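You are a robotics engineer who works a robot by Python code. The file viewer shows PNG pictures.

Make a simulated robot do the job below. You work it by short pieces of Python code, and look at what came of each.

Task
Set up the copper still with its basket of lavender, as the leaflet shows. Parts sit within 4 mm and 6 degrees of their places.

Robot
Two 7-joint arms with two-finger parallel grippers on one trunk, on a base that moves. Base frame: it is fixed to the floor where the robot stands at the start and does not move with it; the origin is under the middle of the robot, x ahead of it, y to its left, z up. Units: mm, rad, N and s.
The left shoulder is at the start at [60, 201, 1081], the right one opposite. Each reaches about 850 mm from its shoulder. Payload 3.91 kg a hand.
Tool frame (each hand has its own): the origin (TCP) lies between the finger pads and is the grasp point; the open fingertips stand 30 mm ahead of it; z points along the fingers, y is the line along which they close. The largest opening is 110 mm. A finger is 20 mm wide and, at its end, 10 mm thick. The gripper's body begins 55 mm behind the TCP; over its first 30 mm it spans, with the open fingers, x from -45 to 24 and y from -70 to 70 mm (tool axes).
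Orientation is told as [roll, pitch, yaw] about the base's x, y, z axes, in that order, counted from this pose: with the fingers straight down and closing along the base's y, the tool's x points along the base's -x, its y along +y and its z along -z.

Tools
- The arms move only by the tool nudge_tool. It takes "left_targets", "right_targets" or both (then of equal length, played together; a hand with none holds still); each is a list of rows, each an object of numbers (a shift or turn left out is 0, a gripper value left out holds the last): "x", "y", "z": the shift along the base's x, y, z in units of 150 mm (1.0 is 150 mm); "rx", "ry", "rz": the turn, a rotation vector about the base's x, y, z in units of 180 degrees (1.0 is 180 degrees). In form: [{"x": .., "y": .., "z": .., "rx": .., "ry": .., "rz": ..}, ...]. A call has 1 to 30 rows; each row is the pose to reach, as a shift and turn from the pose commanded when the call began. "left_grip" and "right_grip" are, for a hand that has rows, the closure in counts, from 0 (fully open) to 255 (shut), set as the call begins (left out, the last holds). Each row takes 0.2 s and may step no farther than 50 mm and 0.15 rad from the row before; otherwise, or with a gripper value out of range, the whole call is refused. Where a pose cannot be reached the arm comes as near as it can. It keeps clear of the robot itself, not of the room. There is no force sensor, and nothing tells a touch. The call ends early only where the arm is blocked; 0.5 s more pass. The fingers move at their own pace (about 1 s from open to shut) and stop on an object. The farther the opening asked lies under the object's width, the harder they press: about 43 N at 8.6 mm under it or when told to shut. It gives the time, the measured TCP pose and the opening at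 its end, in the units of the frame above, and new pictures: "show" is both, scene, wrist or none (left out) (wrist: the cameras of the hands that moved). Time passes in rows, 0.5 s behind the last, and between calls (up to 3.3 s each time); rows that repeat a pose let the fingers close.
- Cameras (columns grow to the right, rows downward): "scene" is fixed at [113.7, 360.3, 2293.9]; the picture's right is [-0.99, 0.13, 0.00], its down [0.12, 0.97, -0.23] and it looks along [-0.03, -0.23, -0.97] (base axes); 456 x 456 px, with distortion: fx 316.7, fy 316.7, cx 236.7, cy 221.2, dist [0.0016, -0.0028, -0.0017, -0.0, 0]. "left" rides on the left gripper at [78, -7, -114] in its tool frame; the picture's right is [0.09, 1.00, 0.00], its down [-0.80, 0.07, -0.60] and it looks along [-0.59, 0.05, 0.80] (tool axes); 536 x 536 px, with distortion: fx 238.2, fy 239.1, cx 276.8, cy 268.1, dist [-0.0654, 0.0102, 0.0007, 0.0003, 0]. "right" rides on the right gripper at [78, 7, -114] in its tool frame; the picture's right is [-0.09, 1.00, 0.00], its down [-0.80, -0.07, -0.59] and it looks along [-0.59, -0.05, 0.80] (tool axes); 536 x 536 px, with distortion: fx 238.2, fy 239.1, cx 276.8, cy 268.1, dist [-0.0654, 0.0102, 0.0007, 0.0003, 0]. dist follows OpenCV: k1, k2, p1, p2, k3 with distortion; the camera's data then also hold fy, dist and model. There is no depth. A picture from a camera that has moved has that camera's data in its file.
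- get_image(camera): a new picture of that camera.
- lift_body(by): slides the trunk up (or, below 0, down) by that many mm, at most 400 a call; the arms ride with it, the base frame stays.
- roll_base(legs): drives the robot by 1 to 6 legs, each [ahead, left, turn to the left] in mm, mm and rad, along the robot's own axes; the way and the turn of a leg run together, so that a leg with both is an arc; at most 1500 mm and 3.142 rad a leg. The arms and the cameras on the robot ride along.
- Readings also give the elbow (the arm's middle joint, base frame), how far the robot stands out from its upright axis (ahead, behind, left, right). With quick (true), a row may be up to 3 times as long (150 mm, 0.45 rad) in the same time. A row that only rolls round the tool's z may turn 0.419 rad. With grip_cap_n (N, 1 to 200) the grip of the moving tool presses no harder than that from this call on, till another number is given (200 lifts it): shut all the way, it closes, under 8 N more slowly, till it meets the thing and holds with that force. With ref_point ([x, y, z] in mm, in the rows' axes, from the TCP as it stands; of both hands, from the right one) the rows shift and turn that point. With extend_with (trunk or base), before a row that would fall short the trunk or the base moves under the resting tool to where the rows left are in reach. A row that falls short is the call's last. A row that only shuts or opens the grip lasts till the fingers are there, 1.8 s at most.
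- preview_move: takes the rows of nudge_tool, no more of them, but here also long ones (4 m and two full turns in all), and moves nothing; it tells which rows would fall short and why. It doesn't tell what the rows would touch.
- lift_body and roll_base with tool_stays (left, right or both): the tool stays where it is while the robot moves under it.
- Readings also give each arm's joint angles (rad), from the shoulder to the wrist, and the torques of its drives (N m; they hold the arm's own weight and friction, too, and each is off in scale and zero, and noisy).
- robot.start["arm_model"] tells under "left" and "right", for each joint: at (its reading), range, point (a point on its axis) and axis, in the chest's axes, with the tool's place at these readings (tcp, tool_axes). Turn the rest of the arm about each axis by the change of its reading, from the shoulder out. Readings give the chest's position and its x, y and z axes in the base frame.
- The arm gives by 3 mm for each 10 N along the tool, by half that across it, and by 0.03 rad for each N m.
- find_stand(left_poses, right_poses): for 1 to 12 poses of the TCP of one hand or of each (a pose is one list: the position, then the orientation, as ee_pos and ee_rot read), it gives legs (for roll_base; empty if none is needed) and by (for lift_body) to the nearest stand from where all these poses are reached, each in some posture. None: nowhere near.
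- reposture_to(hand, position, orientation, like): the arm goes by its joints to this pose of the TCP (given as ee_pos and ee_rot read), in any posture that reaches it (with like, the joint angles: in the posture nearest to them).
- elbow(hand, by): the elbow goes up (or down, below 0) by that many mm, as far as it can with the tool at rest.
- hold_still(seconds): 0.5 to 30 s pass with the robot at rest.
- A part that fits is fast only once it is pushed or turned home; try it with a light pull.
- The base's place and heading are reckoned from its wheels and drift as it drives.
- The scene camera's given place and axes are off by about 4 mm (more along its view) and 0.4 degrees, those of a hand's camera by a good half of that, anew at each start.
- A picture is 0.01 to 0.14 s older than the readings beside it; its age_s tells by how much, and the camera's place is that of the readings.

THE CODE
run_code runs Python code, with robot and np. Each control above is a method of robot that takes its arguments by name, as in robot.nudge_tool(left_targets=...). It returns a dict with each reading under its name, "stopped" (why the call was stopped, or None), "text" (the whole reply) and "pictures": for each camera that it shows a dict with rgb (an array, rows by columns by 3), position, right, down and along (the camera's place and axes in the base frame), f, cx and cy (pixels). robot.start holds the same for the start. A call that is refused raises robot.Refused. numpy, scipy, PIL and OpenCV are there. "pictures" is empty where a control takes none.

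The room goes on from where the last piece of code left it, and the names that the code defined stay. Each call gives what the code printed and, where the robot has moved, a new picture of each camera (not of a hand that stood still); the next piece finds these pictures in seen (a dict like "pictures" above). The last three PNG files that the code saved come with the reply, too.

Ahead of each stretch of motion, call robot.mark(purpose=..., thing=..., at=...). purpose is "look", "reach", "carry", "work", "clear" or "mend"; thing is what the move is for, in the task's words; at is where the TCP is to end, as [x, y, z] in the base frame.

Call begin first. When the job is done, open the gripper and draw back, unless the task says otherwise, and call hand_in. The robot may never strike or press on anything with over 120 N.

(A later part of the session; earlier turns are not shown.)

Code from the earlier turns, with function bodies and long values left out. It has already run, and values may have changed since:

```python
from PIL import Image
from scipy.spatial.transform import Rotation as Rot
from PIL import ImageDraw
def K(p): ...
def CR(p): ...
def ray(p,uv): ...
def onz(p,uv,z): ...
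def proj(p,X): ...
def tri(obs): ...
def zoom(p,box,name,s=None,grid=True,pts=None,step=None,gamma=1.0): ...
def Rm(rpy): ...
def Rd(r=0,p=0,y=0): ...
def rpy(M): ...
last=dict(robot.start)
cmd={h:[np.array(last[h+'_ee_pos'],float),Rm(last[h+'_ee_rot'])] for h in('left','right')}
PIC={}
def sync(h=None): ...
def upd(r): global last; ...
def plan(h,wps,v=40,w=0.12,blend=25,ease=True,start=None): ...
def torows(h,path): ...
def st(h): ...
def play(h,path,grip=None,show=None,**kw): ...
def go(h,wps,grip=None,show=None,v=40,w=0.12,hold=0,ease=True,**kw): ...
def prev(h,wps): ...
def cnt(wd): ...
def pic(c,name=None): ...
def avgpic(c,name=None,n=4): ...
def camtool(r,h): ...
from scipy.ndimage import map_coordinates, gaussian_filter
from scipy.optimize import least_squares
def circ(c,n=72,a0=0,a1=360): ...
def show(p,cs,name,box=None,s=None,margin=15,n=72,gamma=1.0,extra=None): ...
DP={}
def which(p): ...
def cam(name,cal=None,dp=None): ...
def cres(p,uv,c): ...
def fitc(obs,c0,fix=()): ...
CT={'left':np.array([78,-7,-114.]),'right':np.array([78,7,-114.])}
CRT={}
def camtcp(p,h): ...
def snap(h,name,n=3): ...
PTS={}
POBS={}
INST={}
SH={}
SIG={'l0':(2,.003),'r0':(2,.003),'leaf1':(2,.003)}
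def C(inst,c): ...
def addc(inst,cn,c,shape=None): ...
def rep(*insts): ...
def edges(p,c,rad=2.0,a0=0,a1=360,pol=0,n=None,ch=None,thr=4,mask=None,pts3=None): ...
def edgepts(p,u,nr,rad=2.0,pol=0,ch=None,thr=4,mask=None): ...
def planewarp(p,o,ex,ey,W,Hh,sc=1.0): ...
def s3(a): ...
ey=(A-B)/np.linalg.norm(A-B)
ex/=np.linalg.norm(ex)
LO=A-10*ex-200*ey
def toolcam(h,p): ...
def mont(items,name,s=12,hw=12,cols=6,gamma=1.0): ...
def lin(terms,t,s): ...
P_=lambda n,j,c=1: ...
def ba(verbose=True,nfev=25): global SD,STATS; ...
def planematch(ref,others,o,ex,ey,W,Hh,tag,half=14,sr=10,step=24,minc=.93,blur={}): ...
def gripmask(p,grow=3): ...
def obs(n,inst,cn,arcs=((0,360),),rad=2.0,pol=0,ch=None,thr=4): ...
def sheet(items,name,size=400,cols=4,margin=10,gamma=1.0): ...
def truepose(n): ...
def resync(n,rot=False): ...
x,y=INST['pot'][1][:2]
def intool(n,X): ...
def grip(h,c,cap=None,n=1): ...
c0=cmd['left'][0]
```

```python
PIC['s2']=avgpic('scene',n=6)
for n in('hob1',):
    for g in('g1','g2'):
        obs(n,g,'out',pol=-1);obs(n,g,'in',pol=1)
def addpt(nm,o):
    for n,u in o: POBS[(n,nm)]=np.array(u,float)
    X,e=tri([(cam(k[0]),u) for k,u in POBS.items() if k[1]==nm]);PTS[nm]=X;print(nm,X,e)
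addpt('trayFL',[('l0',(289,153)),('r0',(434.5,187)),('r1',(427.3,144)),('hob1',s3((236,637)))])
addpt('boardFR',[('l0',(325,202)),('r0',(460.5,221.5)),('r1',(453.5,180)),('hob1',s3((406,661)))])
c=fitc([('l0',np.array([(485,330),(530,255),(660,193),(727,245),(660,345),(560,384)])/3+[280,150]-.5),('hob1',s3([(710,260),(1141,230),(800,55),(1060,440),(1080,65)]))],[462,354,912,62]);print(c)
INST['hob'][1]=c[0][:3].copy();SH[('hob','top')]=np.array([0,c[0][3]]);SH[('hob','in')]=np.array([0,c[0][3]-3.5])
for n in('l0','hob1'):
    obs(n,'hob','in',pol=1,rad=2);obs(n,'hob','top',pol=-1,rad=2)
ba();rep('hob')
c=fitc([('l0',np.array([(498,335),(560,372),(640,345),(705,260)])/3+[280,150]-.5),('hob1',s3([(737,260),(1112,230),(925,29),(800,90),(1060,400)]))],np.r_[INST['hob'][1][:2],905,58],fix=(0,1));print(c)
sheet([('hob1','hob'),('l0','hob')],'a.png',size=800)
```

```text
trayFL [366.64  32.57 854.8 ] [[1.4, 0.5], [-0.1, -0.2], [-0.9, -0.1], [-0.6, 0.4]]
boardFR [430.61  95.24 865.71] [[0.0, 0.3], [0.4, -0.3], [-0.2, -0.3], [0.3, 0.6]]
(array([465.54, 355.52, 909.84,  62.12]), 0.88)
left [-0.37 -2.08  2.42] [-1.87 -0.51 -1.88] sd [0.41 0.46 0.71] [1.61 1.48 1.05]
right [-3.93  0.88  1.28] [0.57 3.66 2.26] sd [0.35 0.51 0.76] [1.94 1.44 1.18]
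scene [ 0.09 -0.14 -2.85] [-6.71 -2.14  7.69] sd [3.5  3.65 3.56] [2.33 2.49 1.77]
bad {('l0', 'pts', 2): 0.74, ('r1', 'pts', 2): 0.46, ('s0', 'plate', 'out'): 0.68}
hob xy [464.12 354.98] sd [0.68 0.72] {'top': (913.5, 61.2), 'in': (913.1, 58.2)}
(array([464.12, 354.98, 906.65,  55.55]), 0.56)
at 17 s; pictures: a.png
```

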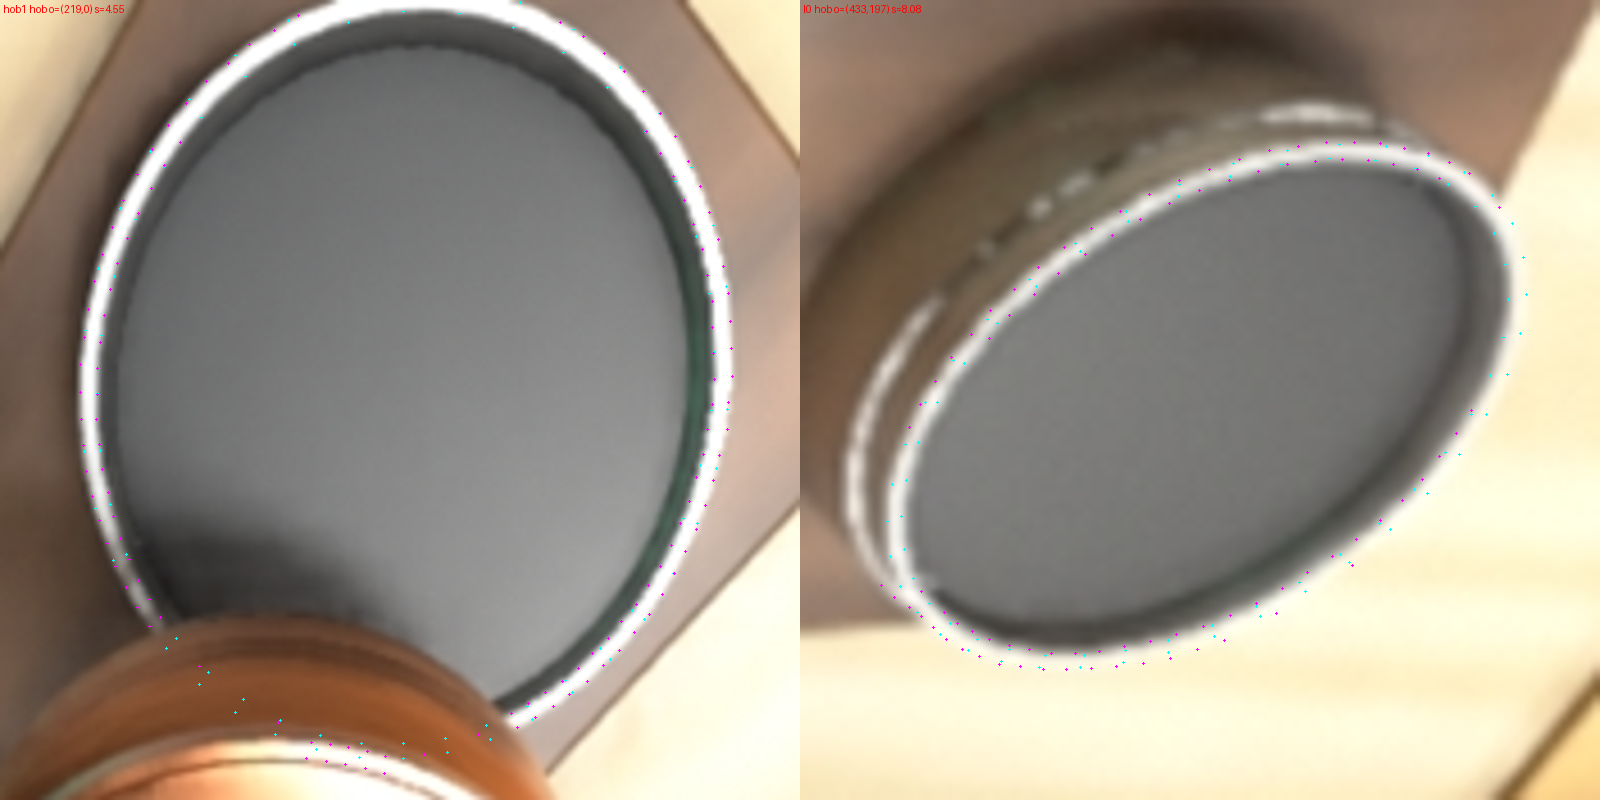

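```python
def framecam(p,o,M):
    q=dict(p);q['position']=(p['position']-o)@M;q['right']=p['right']@M;q['down']=p['down']@M;q['along']=p['along']@M;return q
def fitpart(n,shape,X0,spec,tilt=True,rads=(3,1.5,1.2),name=None,size=700,fixz=False,M0=None,sig=None):
    """spec: {circle:(pol,arcs,ch)}; returns origin (world), axes"""
    p=cam(n);X=np.array(X0,float);M=np.eye(3) if M0 is None else M0
    gm=gripmask(PIC[n],2);mask=lambda q: not gm[int(round(q[1])),int(round(q[0]))]
    cs={c:np.array([0,0,*SH[(shape,c)]]) for c in spec}
    for rad in rads:
        q=framecam(p,X,M);E={}
        for c,(pol,arcs,ch) in spec.items():
            U=np.vstack([edges(q,cs[c],rad,a0,a1,pol,ch=ch,mask=mask) for a0,a1 in (arcs or [(0,360)])])
            if len(U)>3:E[c]=U
        def f(x):
            q=framecam(p,X+x[:3],Rot.from_rotvec([x[3]/100,x[4]/100,0]).as_matrix()@M)
            return np.concatenate([cres(q,U,cs[c]) for c,U in E.items()]+[x[3:]*(0.05 if tilt else 100),x[2:3]*(100 if fixz else .01)])
        s=least_squares(f,np.zeros(5),loss='cauchy',f_scale=.4);X=X+s.x[:3];M=Rot.from_rotvec([s.x[3]/100,s.x[4]/100,0]).as_matrix()@M
    print(n,shape,'world',X,'tool',intool(n,X),'axis',M[:,2]*1000,'med',round(float(np.median(np.abs(s.fun))),2),{c:len(U) for c,U in E.items()})
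    if name:
        q=framecam(p,X,M);u=np.vstack([proj(q,circ(np.array([0,0,*SH[k]]),48)) for k in SH if k[0]==shape]);lo=np.maximum(u.min(0)-15,0).astype(int);hi=np.minimum(u.max(0)+15,536).astype(int)
        zoom(p,(*lo,*hi),name,s=max(1,size//int((hi-lo).max())),pts=u,grid=False)
    return X,M
def fromtool(n,v):
    t,M=truepose(n);return t+M@np.array(v,float)
X,M=fitpart('hob1','pot',fromtool('hob1',[1.4,0,13.9]),{'bore':(1,None,None),'top':(0,None,None)},name='a.png')
X2,M2=fitpart('hob1','pot',fromtool('hob1',[1.4,0,13.9]),{'bore':(1,None,None),'top':(0,None,None)},tilt=False)
print(truepose('hob1')[0]-cmd['left'][0],last['left_joint torques'])
```

```text
hob1 pot world [ 509.68  284.63 1033.57] tool [ 1.19  0.12 17.5 ] axis [ -1.6    5.82 999.98] med 0.12 {'bore': 90, 'top': 40}
hob1 pot world [ 509.6   284.62 1033.75] tool [ 1.24  0.05 17.31] axis [  -0.    0. 1000.] med 0.13 {'bore': 90, 'top': 39}
[ 0.49 -1.23  1.06] [-4.66, -12.04, 2.87, -5.6, 0.02, 0.09, -0.03]
at 17 s; pictures: a.png
```

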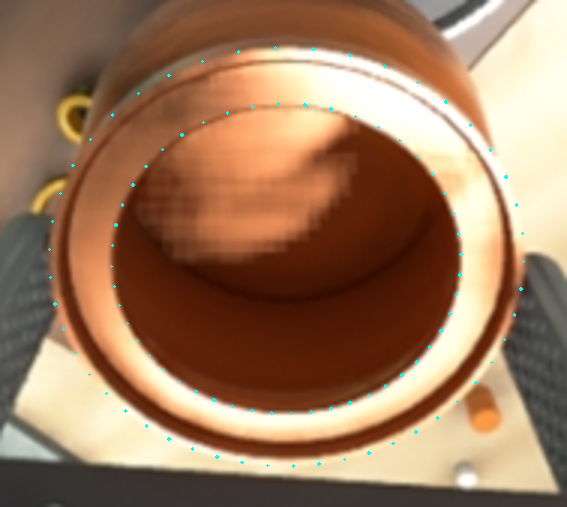

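```python
p=snap('left','hob1b');DP['hob1b']=DP['hob1']
X2,M2=fitpart('hob1b','pot',fromtool('hob1b',[1.2,0,17.3]),{'bore':(1,None,None),'top':(0,None,None)},tilt=False)
X2,M2=fitpart('pot2','pot',fromtool('pot2',[1.2,0,14]),{'bore':(1,None,None),'top':(0,None,None)},tilt=False)
a=np.vstack([PIC['pot2']['rgb'][120:320,150:420],PIC['hob1b']['rgb'][120:320,150:420]])
Image.fromarray(a).resize((270*4,400*4),Image.BICUBIC).save('a.png')
```

```text
hob1b camTCP-cmd [ 0.72 -0.9   0.44] ee-cmd [-0.6 -0.9 -0.7] rot cam-cmd(mrad) [-1.86  2.59  0.24] ee [-2.13  4.95  2.4 ]
hob1b pot world [ 509.6   284.63 1033.71] tool [ 1.24  0.06 17.35] axis [  -0.    0. 1000.] med 0.13 {'bore': 90, 'top': 38}
pot2 pot world [676.72 -13.17 949.64] tool [ 1.12  0.47 14.17] axis [  -0.    0. 1000.] med 0.13 {'bore': 81, 'top': 67}
at 17 s; pictures: a.png
```

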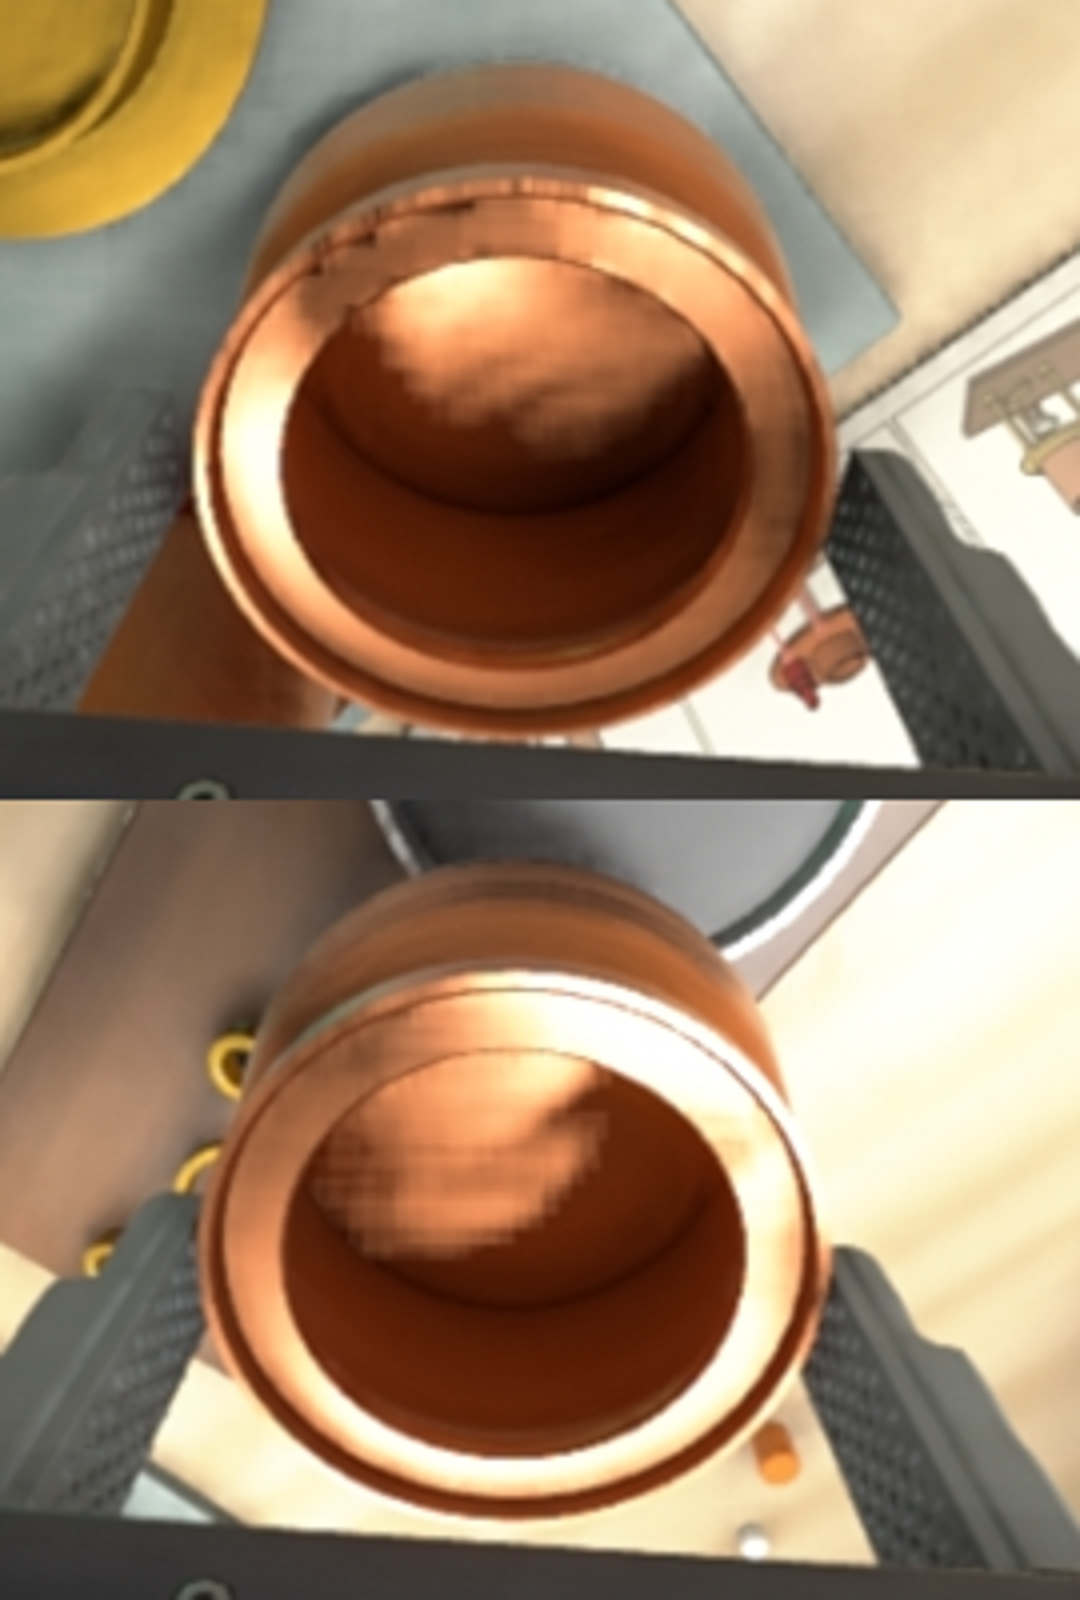

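```python
cmd['left'][0]=cmd['left'][0]+np.array([0.2,-0.9,0.4])
off=truepose('hob1')[0]-X2 if False else -truepose('hob1')[1]@np.array([1.2,0.05,17.4])
T=np.r_[INST['hob'][1][:2],996.5]+off;print(T)
robot.mark(purpose='carry',thing='copper pot onto the hob',at=T.tolist())
r=go('left',[([T[0],T[1],1048],None,35),(T+[0,0,15],None,15),(T+[0,0,-0.5],None,7)])
print(last['left_joint torques'])
p=snap('left','hob2')
X,M=fitpart('hob2','pot',fromtool('hob2',[1.2,0,17.3]),{'bore':(1,None,None),'top':(0,None,None)},tilt=False)
sheet([('hob2','hob')],'a.png',size=1000,margin=60)
```

```text
[ 464.99  354.17 1013.9 ]
left pos [ 464.1  355.  1011. ] rpy° [ -0.29   0.11 -44.86] w 97.6 err [-0.89  0.83 -2.4 ] | q [0.34, 0.35, 0.02, 1.88, -0.45, 0.86, -0.82] elbow [229.3, 344.6, 1420.9] chest [60.9, -0.6, 1134.8] stopped None t 19.1
[-3.63, -12.01, 2.33, -5.13, -0.06, -0.03, -0.06]
hob2 camTCP-cmd [-0.4   0.32 -1.62] ee-cmd [-0.89  0.83 -2.4 ] rot cam-cmd(mrad) [-2.82  4.32  3.48] ee [-2.13  4.95  2.4 ]
hob2 pot world [463.68 355.3  994.43] tool [ 1.2   0.03 17.35] axis [  -0.    0. 1000.] med 0.14 {'bore': 86, 'top': 45}
at 19 s; pictures: scene, left, a.png
```

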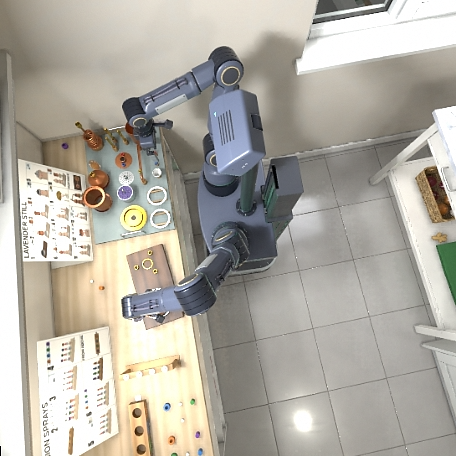

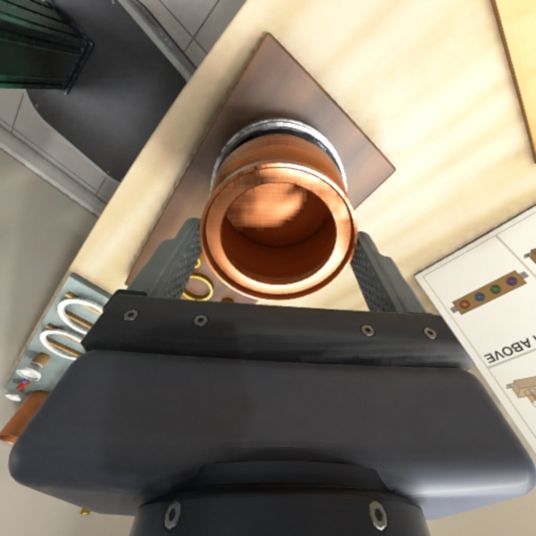

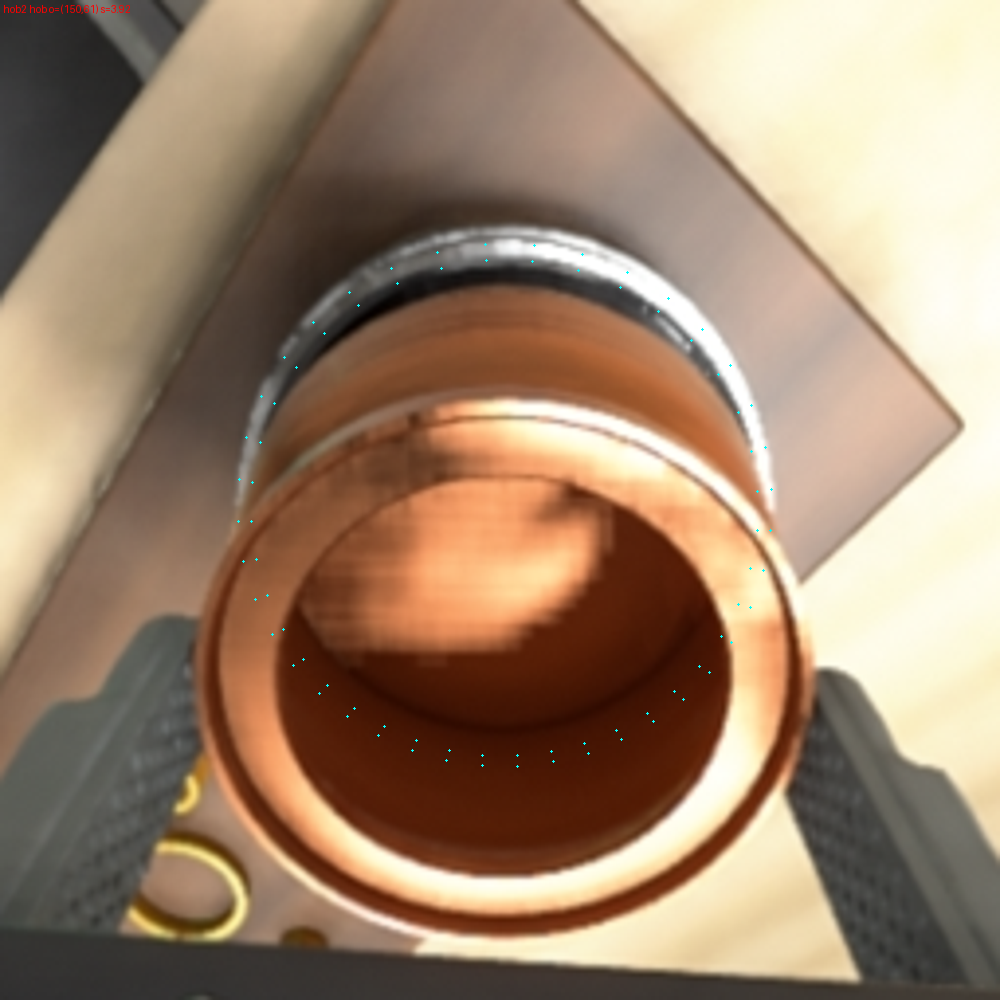

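```python
r=go('left',[(cmd['left'][0]+[0,0,-3.0],None,7)],ease=False)
print(last['left_joint torques'])
p=snap('left','hob3')
X,M=fitpart('hob3','pot',fromtool('hob3',[1.2,0,17.3]),{'bore':(1,None,None),'top':(0,None,None)},tilt=False)
def diffshow(a,b,box,name,s=4):
    A=PIC[a]['rgb'].astype(float);B=PIC[b]['rgb'].astype(float);x0,y0,x1,y1=box
    D=np.clip(128+(B-A)*1.5,0,255).astype(np.uint8)[y0:y1,x0:x1]
    Image.fromarray(D).resize(((x1-x0)*s,(y1-y0)*s),Image.BICUBIC).save(name)
diffshow('hob2','hob3',(130,20,430,320),'a.png',3)
```

```text
left pos [ 464.1  354.  1007.7] rpy° [ -0.17   0.11 -44.86] w 97.6 err [-0.89 -0.17 -2.7 ] | q [0.34, 0.35, 0.02, 1.88, -0.46, 0.85, -0.81] elbow [229.2, 348.6, 1420.9] chest [60.8, -0.7, 1134.8] stopped None t 19.5
[-3.67, -12.28, 2.06, -4.97, -0.1, -0.07, -0.06]
hob3 camTCP-cmd [ 0.69 -0.2  -0.92] ee-cmd [-0.89 -0.17 -2.7 ] rot cam-cmd(mrad) [-1.76  3.39  1.23] ee [-0.71  3.53  2.4 ]
hob3 pot world [464.82 354.83 992.13] tool [ 1.2   0.06 17.35] axis [  -0.    0. 1000.] med 0.14 {'bore': 86, 'top': 46}
at 20 s; pictures: scene, a.png
```

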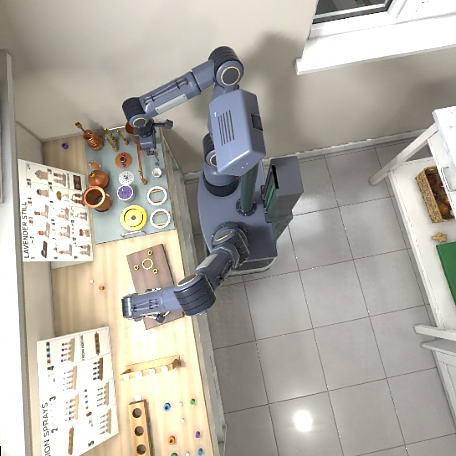

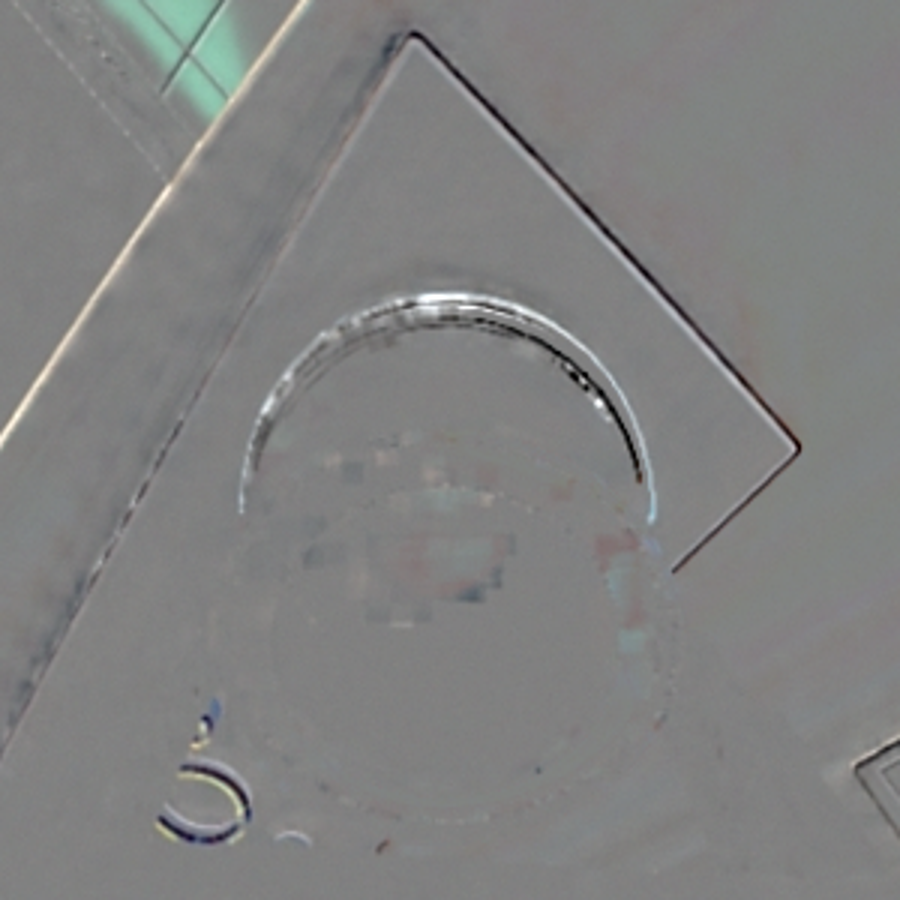

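```python
zoom(cam('l0'),(430,200,530,290),'a.png',s=11,gamma=.8)
hx,hy=INST['hob'][1][:2]
for z in (898,900,902,904,906):
    U=edges(cam('hob1'),[hx,hy,z,56.5],2.5,pol=-1);U=U[U[:,1]<125];r1=np.median(np.linalg.norm(onz(cam('hob1'),U,z)[:,:2]-[hx,hy],axis=1))
    U=edges(cam('l0'),[hx,hy,z,r1],3,10,130,pol=-1);r2=np.median(np.linalg.norm(onz(cam('l0'),U,z)[:,:2]-[hx,hy],axis=1))
    print(z,r1,r2,len(U))
```

```text
898 57.11299641771352 63.01452886868886 18
900 56.687974049398534 60.76744653123706 21
902 56.26732966476686 58.40838802377178 21
904 55.78322728990297 56.119376320269694 21
906 55.320966532812534 53.80054942106608 21
at 20 s; pictures: a.png
```

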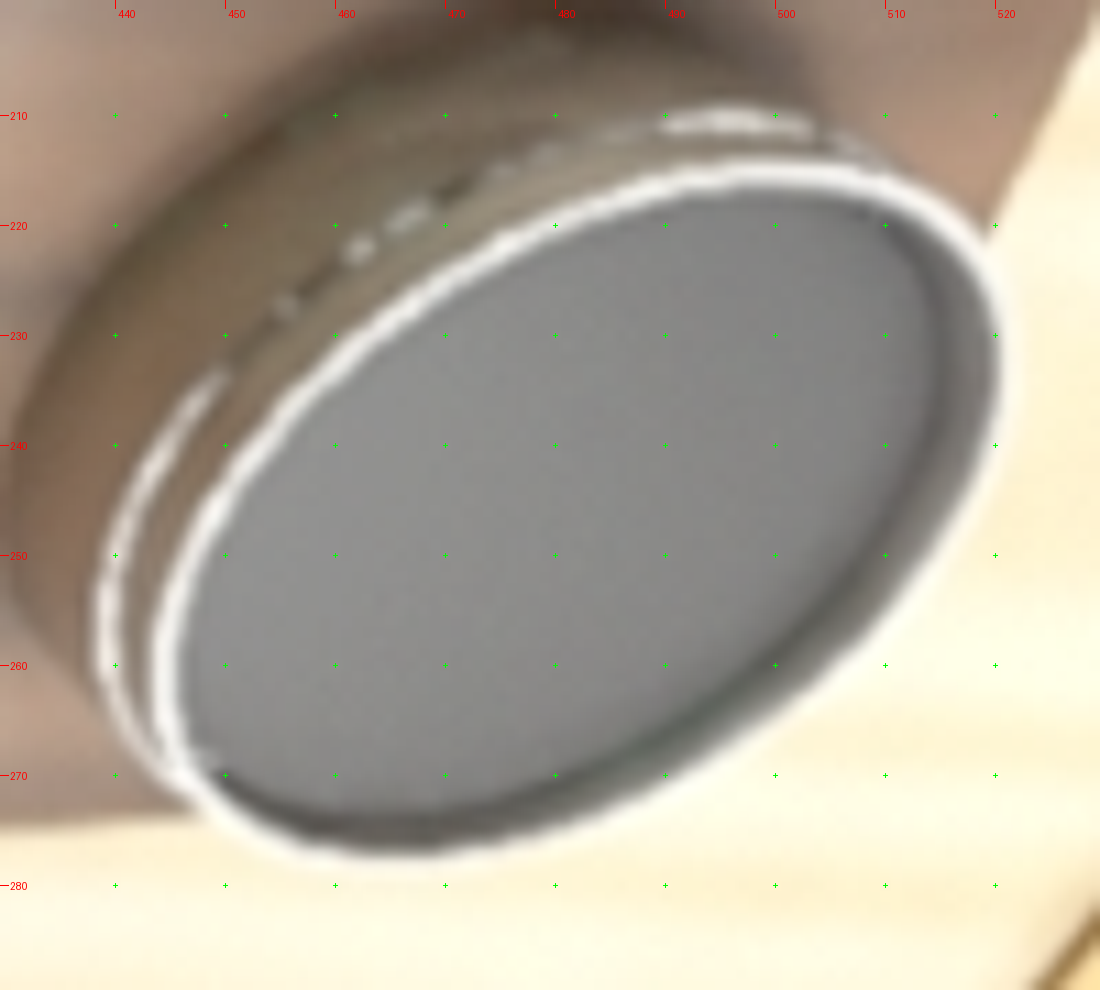

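```python
r=go('left',[(cmd['left'][0]+[0,0,-3.0],None,7)],ease=False)
print(last['left_joint torques'])
p=snap('left','hob4')
X,M=fitpart('hob4','pot',fromtool('hob4',[1.2,0,17.3]),{'bore':(1,None,None),'top':(0,None,None)},tilt=False)
diffshow('hob3','hob4',(130,20,430,320),'a.png',3)
```

```text
left pos [ 464.   354.  1007.6] rpy° [  0.     0.   -44.81] w 97.6 err [-0.99 -0.17  0.2 ] | q [0.34, 0.35, 0.02, 1.88, -0.46, 0.85, -0.81] elbow [233.3, 345.6, 1421.2] chest [61.8, -1.0, 1134.9] stopped None t 19.9
[-2.78, -9.23, 1.19, -4.21, -0.28, -0.38, -0.03]
hob4 camTCP-cmd [-1.26 -1.65  1.2 ] ee-cmd [-0.99 -0.17  0.2 ] rot cam-cmd(mrad) [-0.75  0.55  1.73] ee [0.  0.  3.4]
hob4 pot world [462.95 353.43 991.29] tool [ 1.2   0.11 17.32] axis [  -0.    0. 1000.] med 0.12 {'bore': 86, 'top': 46}
at 20 s; pictures: scene, a.png
```

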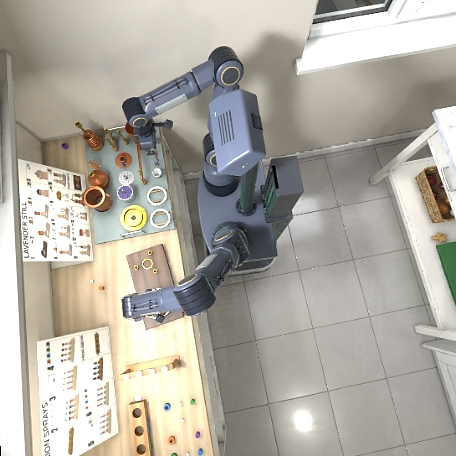

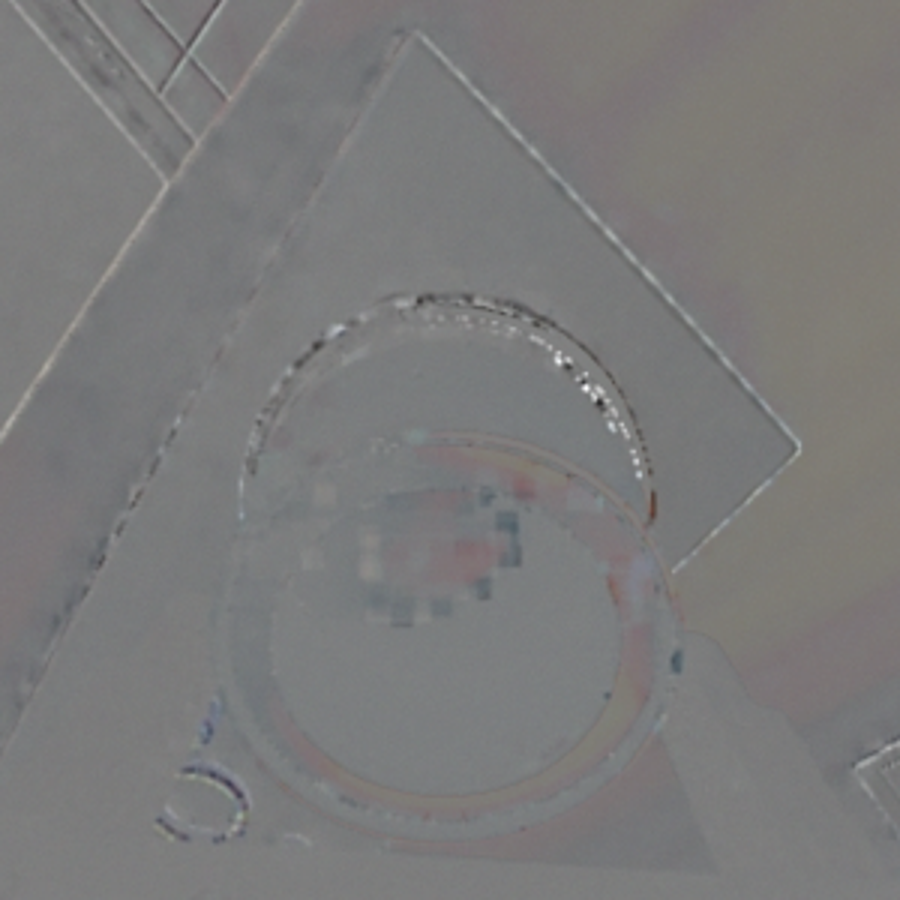

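```python
EEOFF={'left':np.array([.8,.1,1.2]),'right':np.array([.3,.3,1.2])}
def blend(n,ee=None,eeR=None,w=.7):
    p=PIC[n];h=p['hand']
    if 'raw' not in p: p['raw']={k:p[k].copy() for k in('position','right','down','along')}
    if ee is not None: p['ee']=np.array(ee,float);p['eeR']=eeR
    q=dict(p);q.update(p['raw']);t,M=camtcp(q,h)
    t=w*p['ee']+(1-w)*(t-EEOFF[h]);M=Rot.from_rotvec(w*Rot.from_matrix(p['eeR']@M.T).as_rotvec()).as_matrix()@M
    p['position']=t+M@CT[h];A=CRT[h]@M.T;p['right'],p['down'],p['along']=A
s_=robot.start
blend('l0',s_['left_ee_pos'],Rm(s_['left_ee_rot']));blend('r0',s_['right_ee_pos'],Rm(s_['right_ee_rot']))
blend('leaf1',[746.2,-49.9,1136.5],Rd(-.2,-48.1,-3.7));blend('leaf2',[770.4,-53.4,1071.3],Rm([0,-.45,-.067]));blend('r1',[357,-230.7,1195.9],Rm([.003,.002,-.001]))
for n in('pot1','pot2','hob1','hob2','hob3','hob4'): blend(n)
SIG['toolL']=SIG['toolR']=(.7,.001)
def toolcam(h,p):
    q=dict(p);t=cam('toolL' if h=='left' else 'toolR')
    for k in('position','right','down','along'): q[k]=t[k]
    return q
def truepose(n):
    h=PIC[n]['hand'];p=cam(n);t=cam('toolL' if h=='left' else 'toolR')
    M=CR(p).T@CR(t);return p['position']-M@t['position'],M
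def snap(h,name,n=3):
    p=avgpic(h,name,n); p['hand']=h
    p['ee']=np.array(last[h+'_ee_pos']);p['eeR']=Rm(last[h+'_ee_rot']);p['w']=last[h+'_grip_width'];p['cmd']=[cmd[h][0].copy(),cmd[h][1].copy()];p['q']=last[h+'_joint angles'];p['tq']=last[h+'_joint torques']
    blend(name);DP.pop(name,None);t,M=truepose(name)
    print(name,'true-cmd',t-cmd[h][0],'rot',1000*Rot.from_matrix(M@cmd[h][1].T).as_rotvec(),'tq',p['tq'])
    return p
def resync(n,k=1.0):
    h=PIC[n]['hand'];t,M=truepose(n);d=(t-cmd[h][0])*k
    print('resync',d,1000*Rot.from_matrix(M@cmd[h][1].T).as_rotvec());cmd[h][0]=cmd[h][0]+d
POBS={k:v for k,v in POBS.items() if k[1]!='trayFL'}
ba();print({k:np.r_[v[:3],v[3:]*1000] for k,v in DP.items()});rep('pot','hob','g1','g2','plate','basket')
# lip profile
px,py=INST['pot'][1][:2];zt=C('pot','top')[2];zs=C('pot','bore')[2]
def radial(n,cx,cy,z,a,r0,r1,da=6):
    p=cam(n);rr=np.arange(r0,r1,.25);out=0
    for aa in np.linspace(a-da,a+da,9):
        X=np.c_[cx+rr*np.cos(np.radians(aa)),cy+rr*np.sin(np.radians(aa)),np.full(len(rr),z)];u=proj(p,X)
        out=out+np.stack([map_coordinates(p['rgb'][...,i].astype(float),[u[:,1],u[:,0]],order=3) for i in range(3)],-1)/9
    return rr,out
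def ortho(n,cx,cy,z,hw,sc=8):
    w,_=planewarp(cam(n),np.array([cx-hw,cy+hw,z]),np.array([1.,0,0]),np.array([0,-1.,0]),int(2*hw*sc),int(2*hw*sc),sc)
    return Image.fromarray(w)
def orthos(items,name,hw,sc,rings=(),cols=2):
    W=int(2*hw*sc);o=Image.new('RGB',(W*min(cols,len(items)),W*((len(items)-1)//cols+1)))
    for i,(n,cx,cy,z) in enumerate(items):
        t=ortho(n,cx,cy,z,hw,sc);d=ImageDraw.Draw(t)
        for r in rings:
            for a in np.radians(np.arange(0,360,15)):
                X=(hw+r*np.cos(a))*sc;Y=(hw-r*np.sin(a))*sc;d.ellipse([X-1,Y-1,X+1,Y+1],fill=(0,255,255))
        d.line([hw*sc-6,hw*sc,hw*sc+6,hw*sc],fill=(0,255,255));d.line([hw*sc,hw*sc-6,hw*sc,hw*sc+6],fill=(0,255,255))
        d.text((3,3),'%s z=%.1f c=(%.1f,%.1f)'%(n,z,cx,cy),fill=(255,0,0));o.paste(t,(i%cols*W,i//cols*W))
    o.save(name)
orthos([('pot2',px,py,zt),('pot2',px,py,zs)],'a.png',55,7.5,rings=(38,45,47,49))
zoom(PIC['pot1'],(0,0,130,140),'b.png')
```

```text
left [ 0.11 -2.15  2.61] [-2.09 -1.12 -1.07] sd [0.63 0.64 0.79] [1.64 1.5  1.12]
right [-4.06  0.73  1.49] [1.04 3.91 1.43] sd [0.65 0.76 0.91] [2.08 1.52 1.26]
scene [-0.12  0.04 -1.68] [-7.   -1.61  8.4 ] sd [3.51 3.65 3.62] [2.35 2.5  1.8 ]
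bad {('hob1', 'pts', 1): 0.58, ('s0', 'plate', 'out'): 0.69}
{'leaf1': array([-0.35,  0.1 ,  0.27,  0.56,  0.2 , -0.43]), 'leaf2': array([-0.44, -0.42,  0.52,  0.35, -0.13, -0.61]), 'pot1': array([ 0.49,  0.26, -1.17,  0.15,  0.03,  1.01]), 'toolL': array([-0.27, -0.49,  0.41, -0.03,  0.08,  0.12]), 'toolR': array([-0.2 ,  0.01,  0.14, -0.48, -0.12, -0.16]), 'l0': array([ 0.86, -0.28,  0.33, -1.34,  0.45, -0.15]), 'r0': array([-0.41, -0.01,  0.81,  0.88,  0.3 ,  1.51]), 'r1': array([-0.04, -0.25, -0.01, -0.94,  0.26, -0.63]), 'pot2': array([-0.11,  0.7 ,  0.1 ,  1.33, -0.2 , -0.05]), 'hob1': array([ 0.11, -0.28,  0.46, -1.74, -0.19,  0.25]), 'hob1b': array([-0.2 , -0.15,  0.56, -1.86,  0.5 ,  0.63])}
pot xy [675.91 -13.25] sd [0.67 0.61] {'top': (948.2, 49.1), 'bore': (941.7, 37.6)}
hob xy [463.53 355.05] sd [0.77 0.86] {'top': (912.0, 61.2), 'in': (911.5, 58.3)}
g1 xy [425.98 -22.13] sd [0.71 0.68] {'out': (873.0, 45.7), 'in': (872.8, 37.0)}
g2 xy [ 432.73 -133.98] sd [0.73 0.69] {'out': (872.9, 45.7), 'in': (872.6, 37.0)}
plate xy [547.27 -41.75] sd [0.7  0.63] {'out': (870.9, 60.3), 'hole': (870.7, 11.7)}
basket xy [ 567.55 -155.83] sd [0.71 0.73] {'rim': (911.0, 35.8)}
at 20 s; pictures: a.png, b.png
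```

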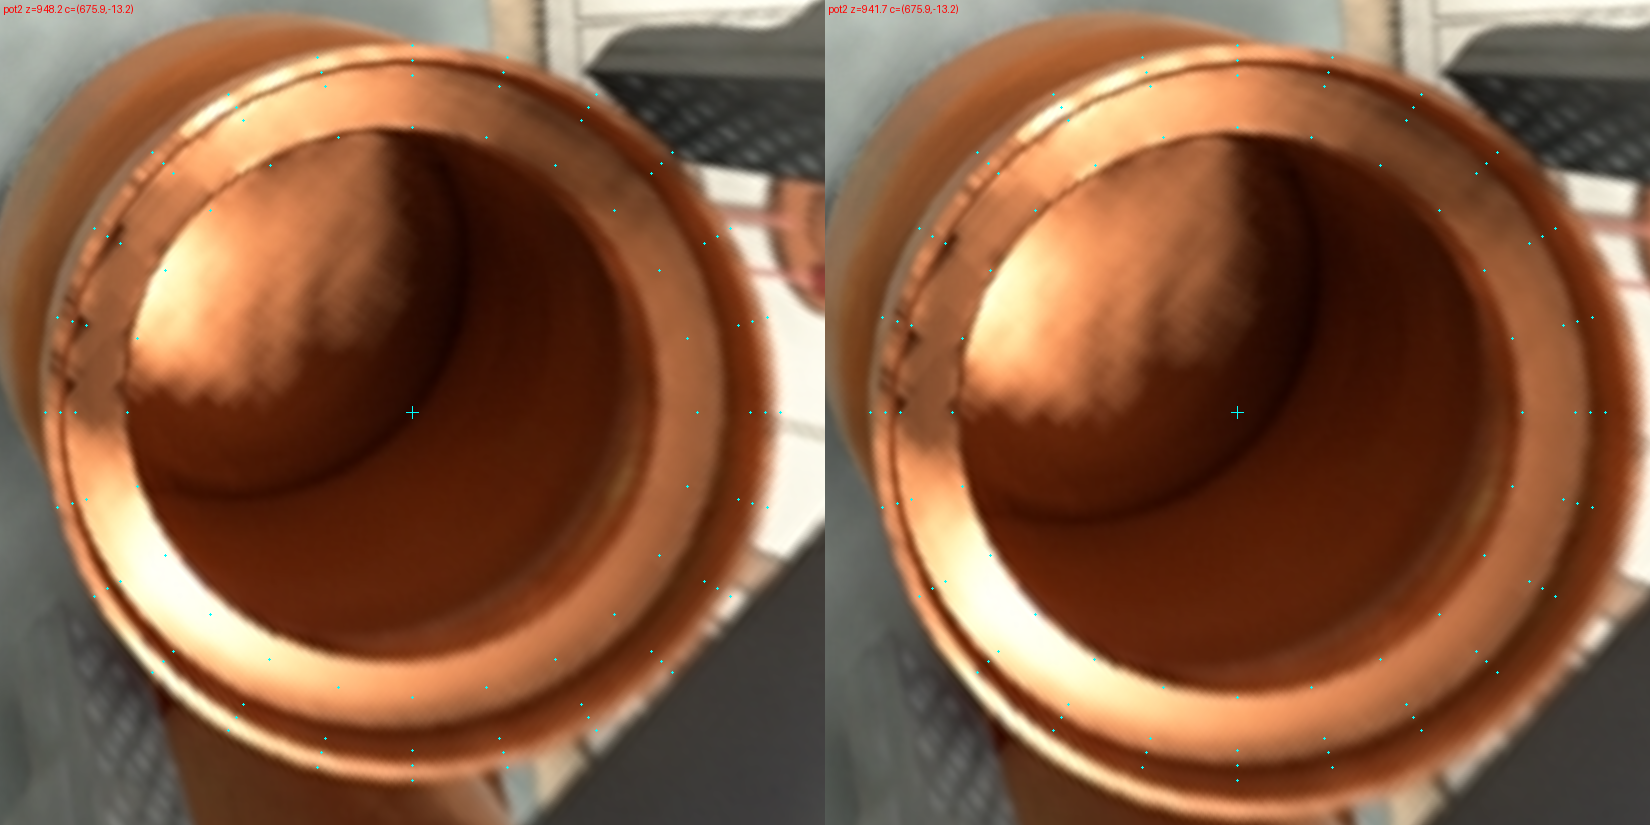

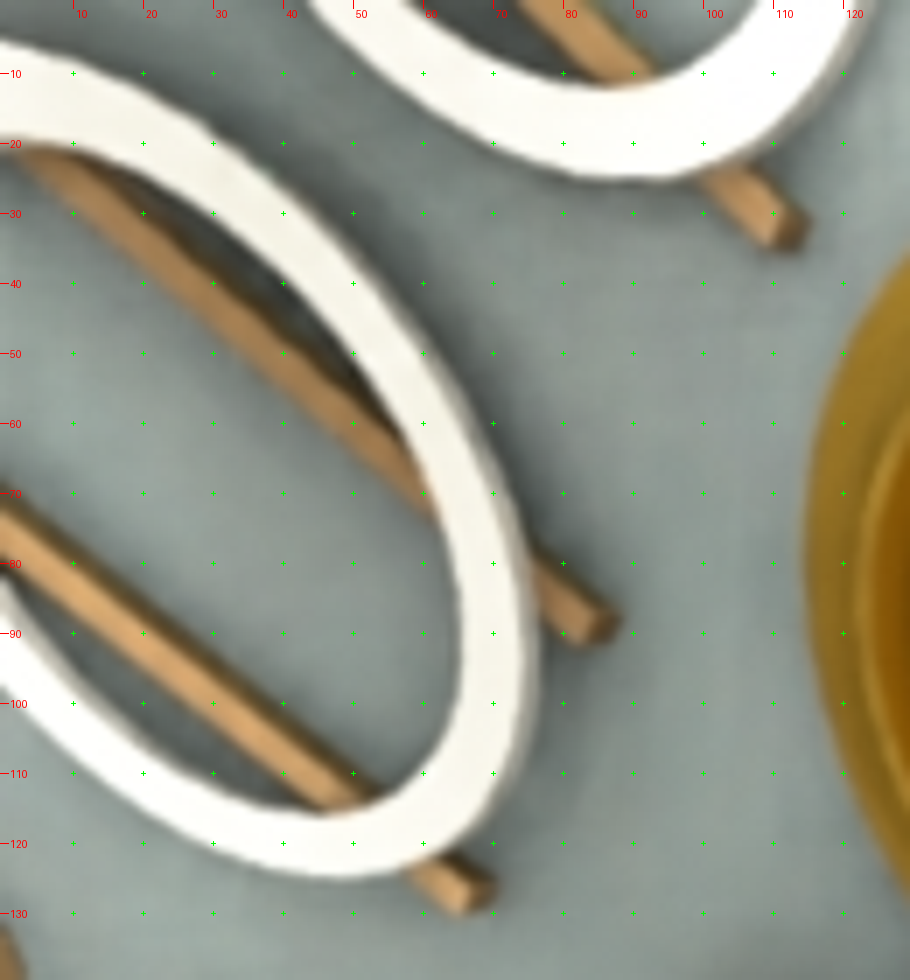

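```python
cmd['left'][0]=cmd['left'][0]+np.array([-0.9,0,-1.5])
c0=cmd['left'][0].copy()
robot.mark(purpose='clear',thing='copper pot',at=(c0+[0,0,45]).tolist())
r=grip('left',0)
gx,gy=INST['g1'][1][:2]
robot.mark(purpose='reach',thing='first gasket',at=[gx,gy,901.5])
r=go('left',[(c0+[0,0,45],None,30),([450,230,1045],Rd(0,0,-30)),([gx,gy,950],Rd(0,0,0))])
p=snap('left','g1a');PIC['s3']=avgpic('scene',n=6)
zoom(p,(0,0,536,320),'a.png',s=3)
```

```text
left pos [ 465.4  354.3 1005.7] rpy° [  0.     0.11 -44.81] w 110.2 err [ 1.31  0.13 -0.2 ] | q [0.34, 0.36, 0.02, 1.88, -0.46, 0.84, -0.81] elbow [229.4, 345.5, 1418.4] chest [62.2, -0.7, 1134.7] stopped None t 20.7
left pos [427.7 -22.  951.3] rpy° [ 0.06  0.11 -0.06] w 110.2 err [1.72 0.13 1.3 ] | q [-0.59, 0.83, 0.04, 1.9, -0.5, 0.69, 1.05] elbow [325.9, 150.8, 1394.9] chest [59.3, -1.0, 1135.2] stopped None t 24.4
g1a true-cmd [1.04 0.64 1.43] rot [ 0.96  1.93 -1.14] tq [-3.38, -12.32, 2.01, -3.22, 0.01, -0.04, -0.11]
at 24 s; pictures: scene, left, a.png
```

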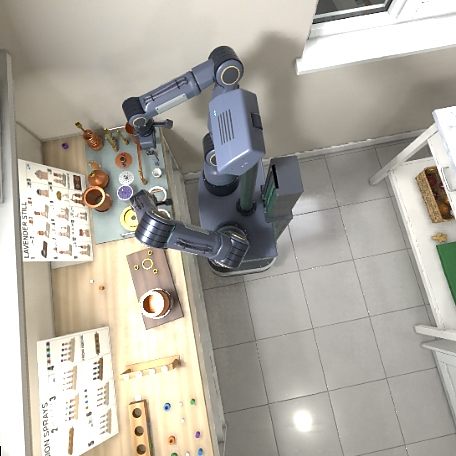

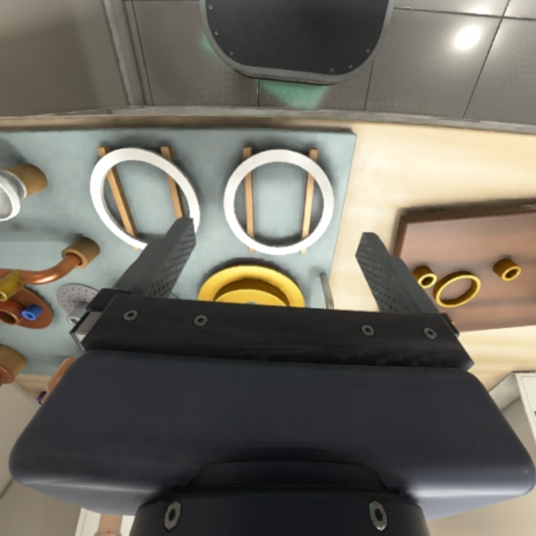

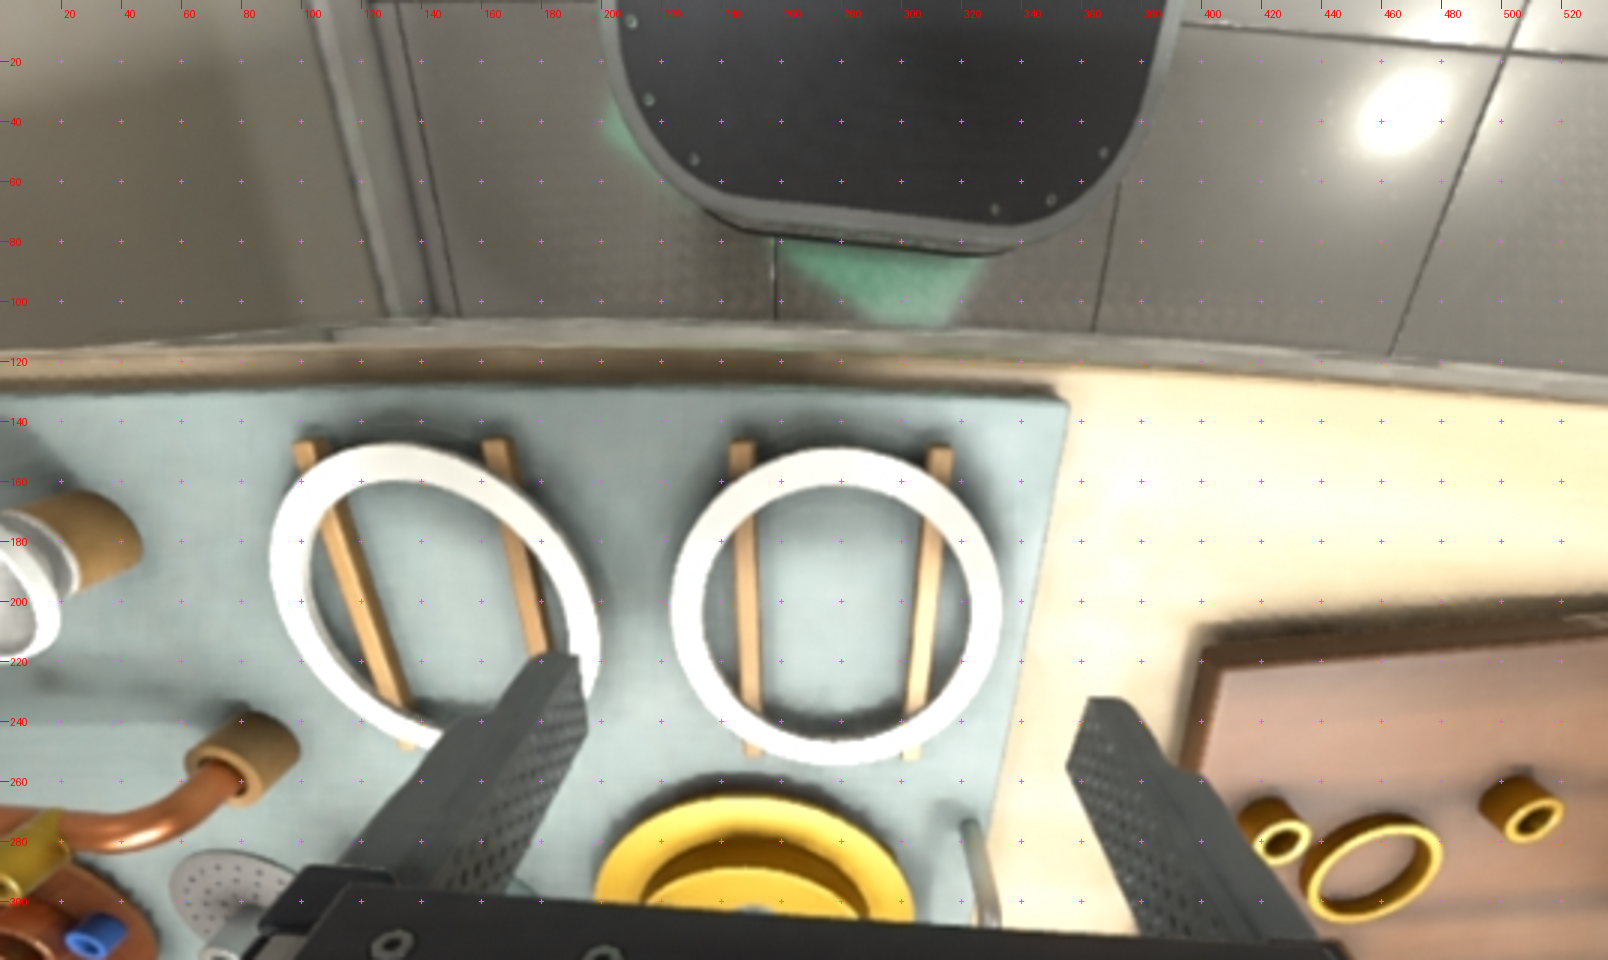

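```python
def az(n,inst):
    d=cam(n)['position'][:2]-INST[inst][1][:2];return np.degrees(np.arctan2(d[1],d[0]))
def near(n,inst,w=80): a=az(n,inst);return ((a-w,a+w),)
def far(n,inst,w=80): a=az(n,inst)+180;return ((a-w,a+w),)
SH[('gasket','outb')]=SH[('gasket','out')]-[3,0];SH[('gasket','inb')]=SH[('gasket','in')]-[3,0]
G=lambda c,j,k=1:(('sh',('gasket',c)),j,k)
lin([G('out',0),G('in',0,-1)],0,.01);lin([G('outb',0),G('inb',0,-1)],0,.01);lin([G('out',1),G('outb',1,-1)],0,.01);lin([G('in',1),G('inb',1,-1)],0,.01)
lin([(('in','g1'),2,1),(('in','g2'),2,-1)],0,.05)
def obsg(n,g,rad=2):
    obs(n,g,'out',far(n,g),pol=-1,rad=rad);obs(n,g,'in',near(n,g),pol=1,rad=rad);obs(n,g,'outb',near(n,g),pol=-1,rad=rad);obs(n,g,'inb',far(n,g),pol=1,rad=rad)
for n in('pot1','l0','r0','r1','hob1','g1a'):
    for g in('g1','g2'): obsg(n,g)
addpt('boardFR',[('g1a',s3((1224,669)))])
SH[('sock','in')]=np.array([0,5.5]);SH[('ring','in')]=np.array([0,20.5])
for n,ks in(('g1a',('k1','k2')),('r1',('k1','k2','k3')),('l0',('k1','k2')),('r0',('k1','k2'))):
    for k in ks: obs(n,k,'out',pol=-1,rad=1.5);obs(n,k,'in',pol=1,rad=1.5)
for n in('g1a','r1','r0'): obs(n,'ring','out',pol=-1,rad=1.5);obs(n,'ring','in',pol=1,rad=1.5)
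lin([(('in','k1'),2,1),(('in','k2'),2,-1)],0,.05);lin([(('in','k1'),2,1),(('in','k3'),2,-1)],0,.05)
ba();rep('g1','g2','k1','k2','k3','ring')
print(intool('g1a',INST['g1'][1]),truepose('g1a')[0]-cmd['left'][0])
sheet([('g1a','g1'),('g1a','g2'),('g1a',['k1','k2','ring']),('r1',['k1','k2','k3','ring'])],'a.png',size=700,cols=2)
zoom(PIC['g1a'],(185,245,315,310),'b.png',s=10,gamma=.6)
zoom(PIC['pot2'],(30,0,240,200),'c.png',s=5,gamma=.7)
```

```text
few edges pot1 g1 out
few edges pot1 g1 inb
boardFR [429.84  95.19 866.74] [[0.2, 0.3], [0.8, 0.1], [0.4, -0.2], [0.4, 0.6], [-1.9, -1.6]]
few edges g1a k1 in
few edges g1a k2 in
left [ 0.23 -2.29  2.33] [-2.26 -2.96 -1.84] sd [0.56 0.62 0.75] [1.44 1.17 1.01]
right [-3.85  0.71  1.47] [0.71 3.95 1.46] sd [0.61 0.74 0.87] [1.91 1.33 1.17]
scene [-0.69  0.17 -0.43] [-6.58 -1.49  8.09] sd [3.49 3.64 3.5 ] [2.34 2.49 1.75]
bad {('g1a', 'pts', 1): 0.97, ('hob1', 'pts', 1): 0.76, ('r0', 'pts', 1): 0.85, ('s0', 'plate', 'out'): 0.68}
g1 xy [425.92 -22.1 ] sd [0.61 0.57] {'out': (874.2, 45.6), 'in': (874.2, 37.0), 'outb': (872.9, 45.6), 'inb': (872.9, 37.0)}
g2 xy [ 432.61 -133.83] sd [0.62 0.57] {'out': (874.1, 45.6), 'in': (874.1, 37.0), 'outb': (872.9, 45.6), 'inb': (872.9, 37.0)}
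k1 xy [482.09 131.01] sd [0.74 0.75] {'out': (883.3, 9.0), 'in': (883.3, 5.4)}
k2 xy [465.22 215.71] sd [0.75 0.94] {'out': (883.3, 9.0), 'in': (883.3, 5.4)}
k3 xy [547.11 188.04] sd [0.87 0.9 ] {'out': (883.3, 9.0), 'in': (883.3, 5.4)}
ring xy [498.27 178.71] sd [1.07 1.43] {'out': (877.2, 23.1), 'in': (877.1, 19.5)}
[ 0.46  0.39 77.18] [ 0.6  -0.23  1.34]
at 24 s; pictures: a.png, b.png, c.png
```

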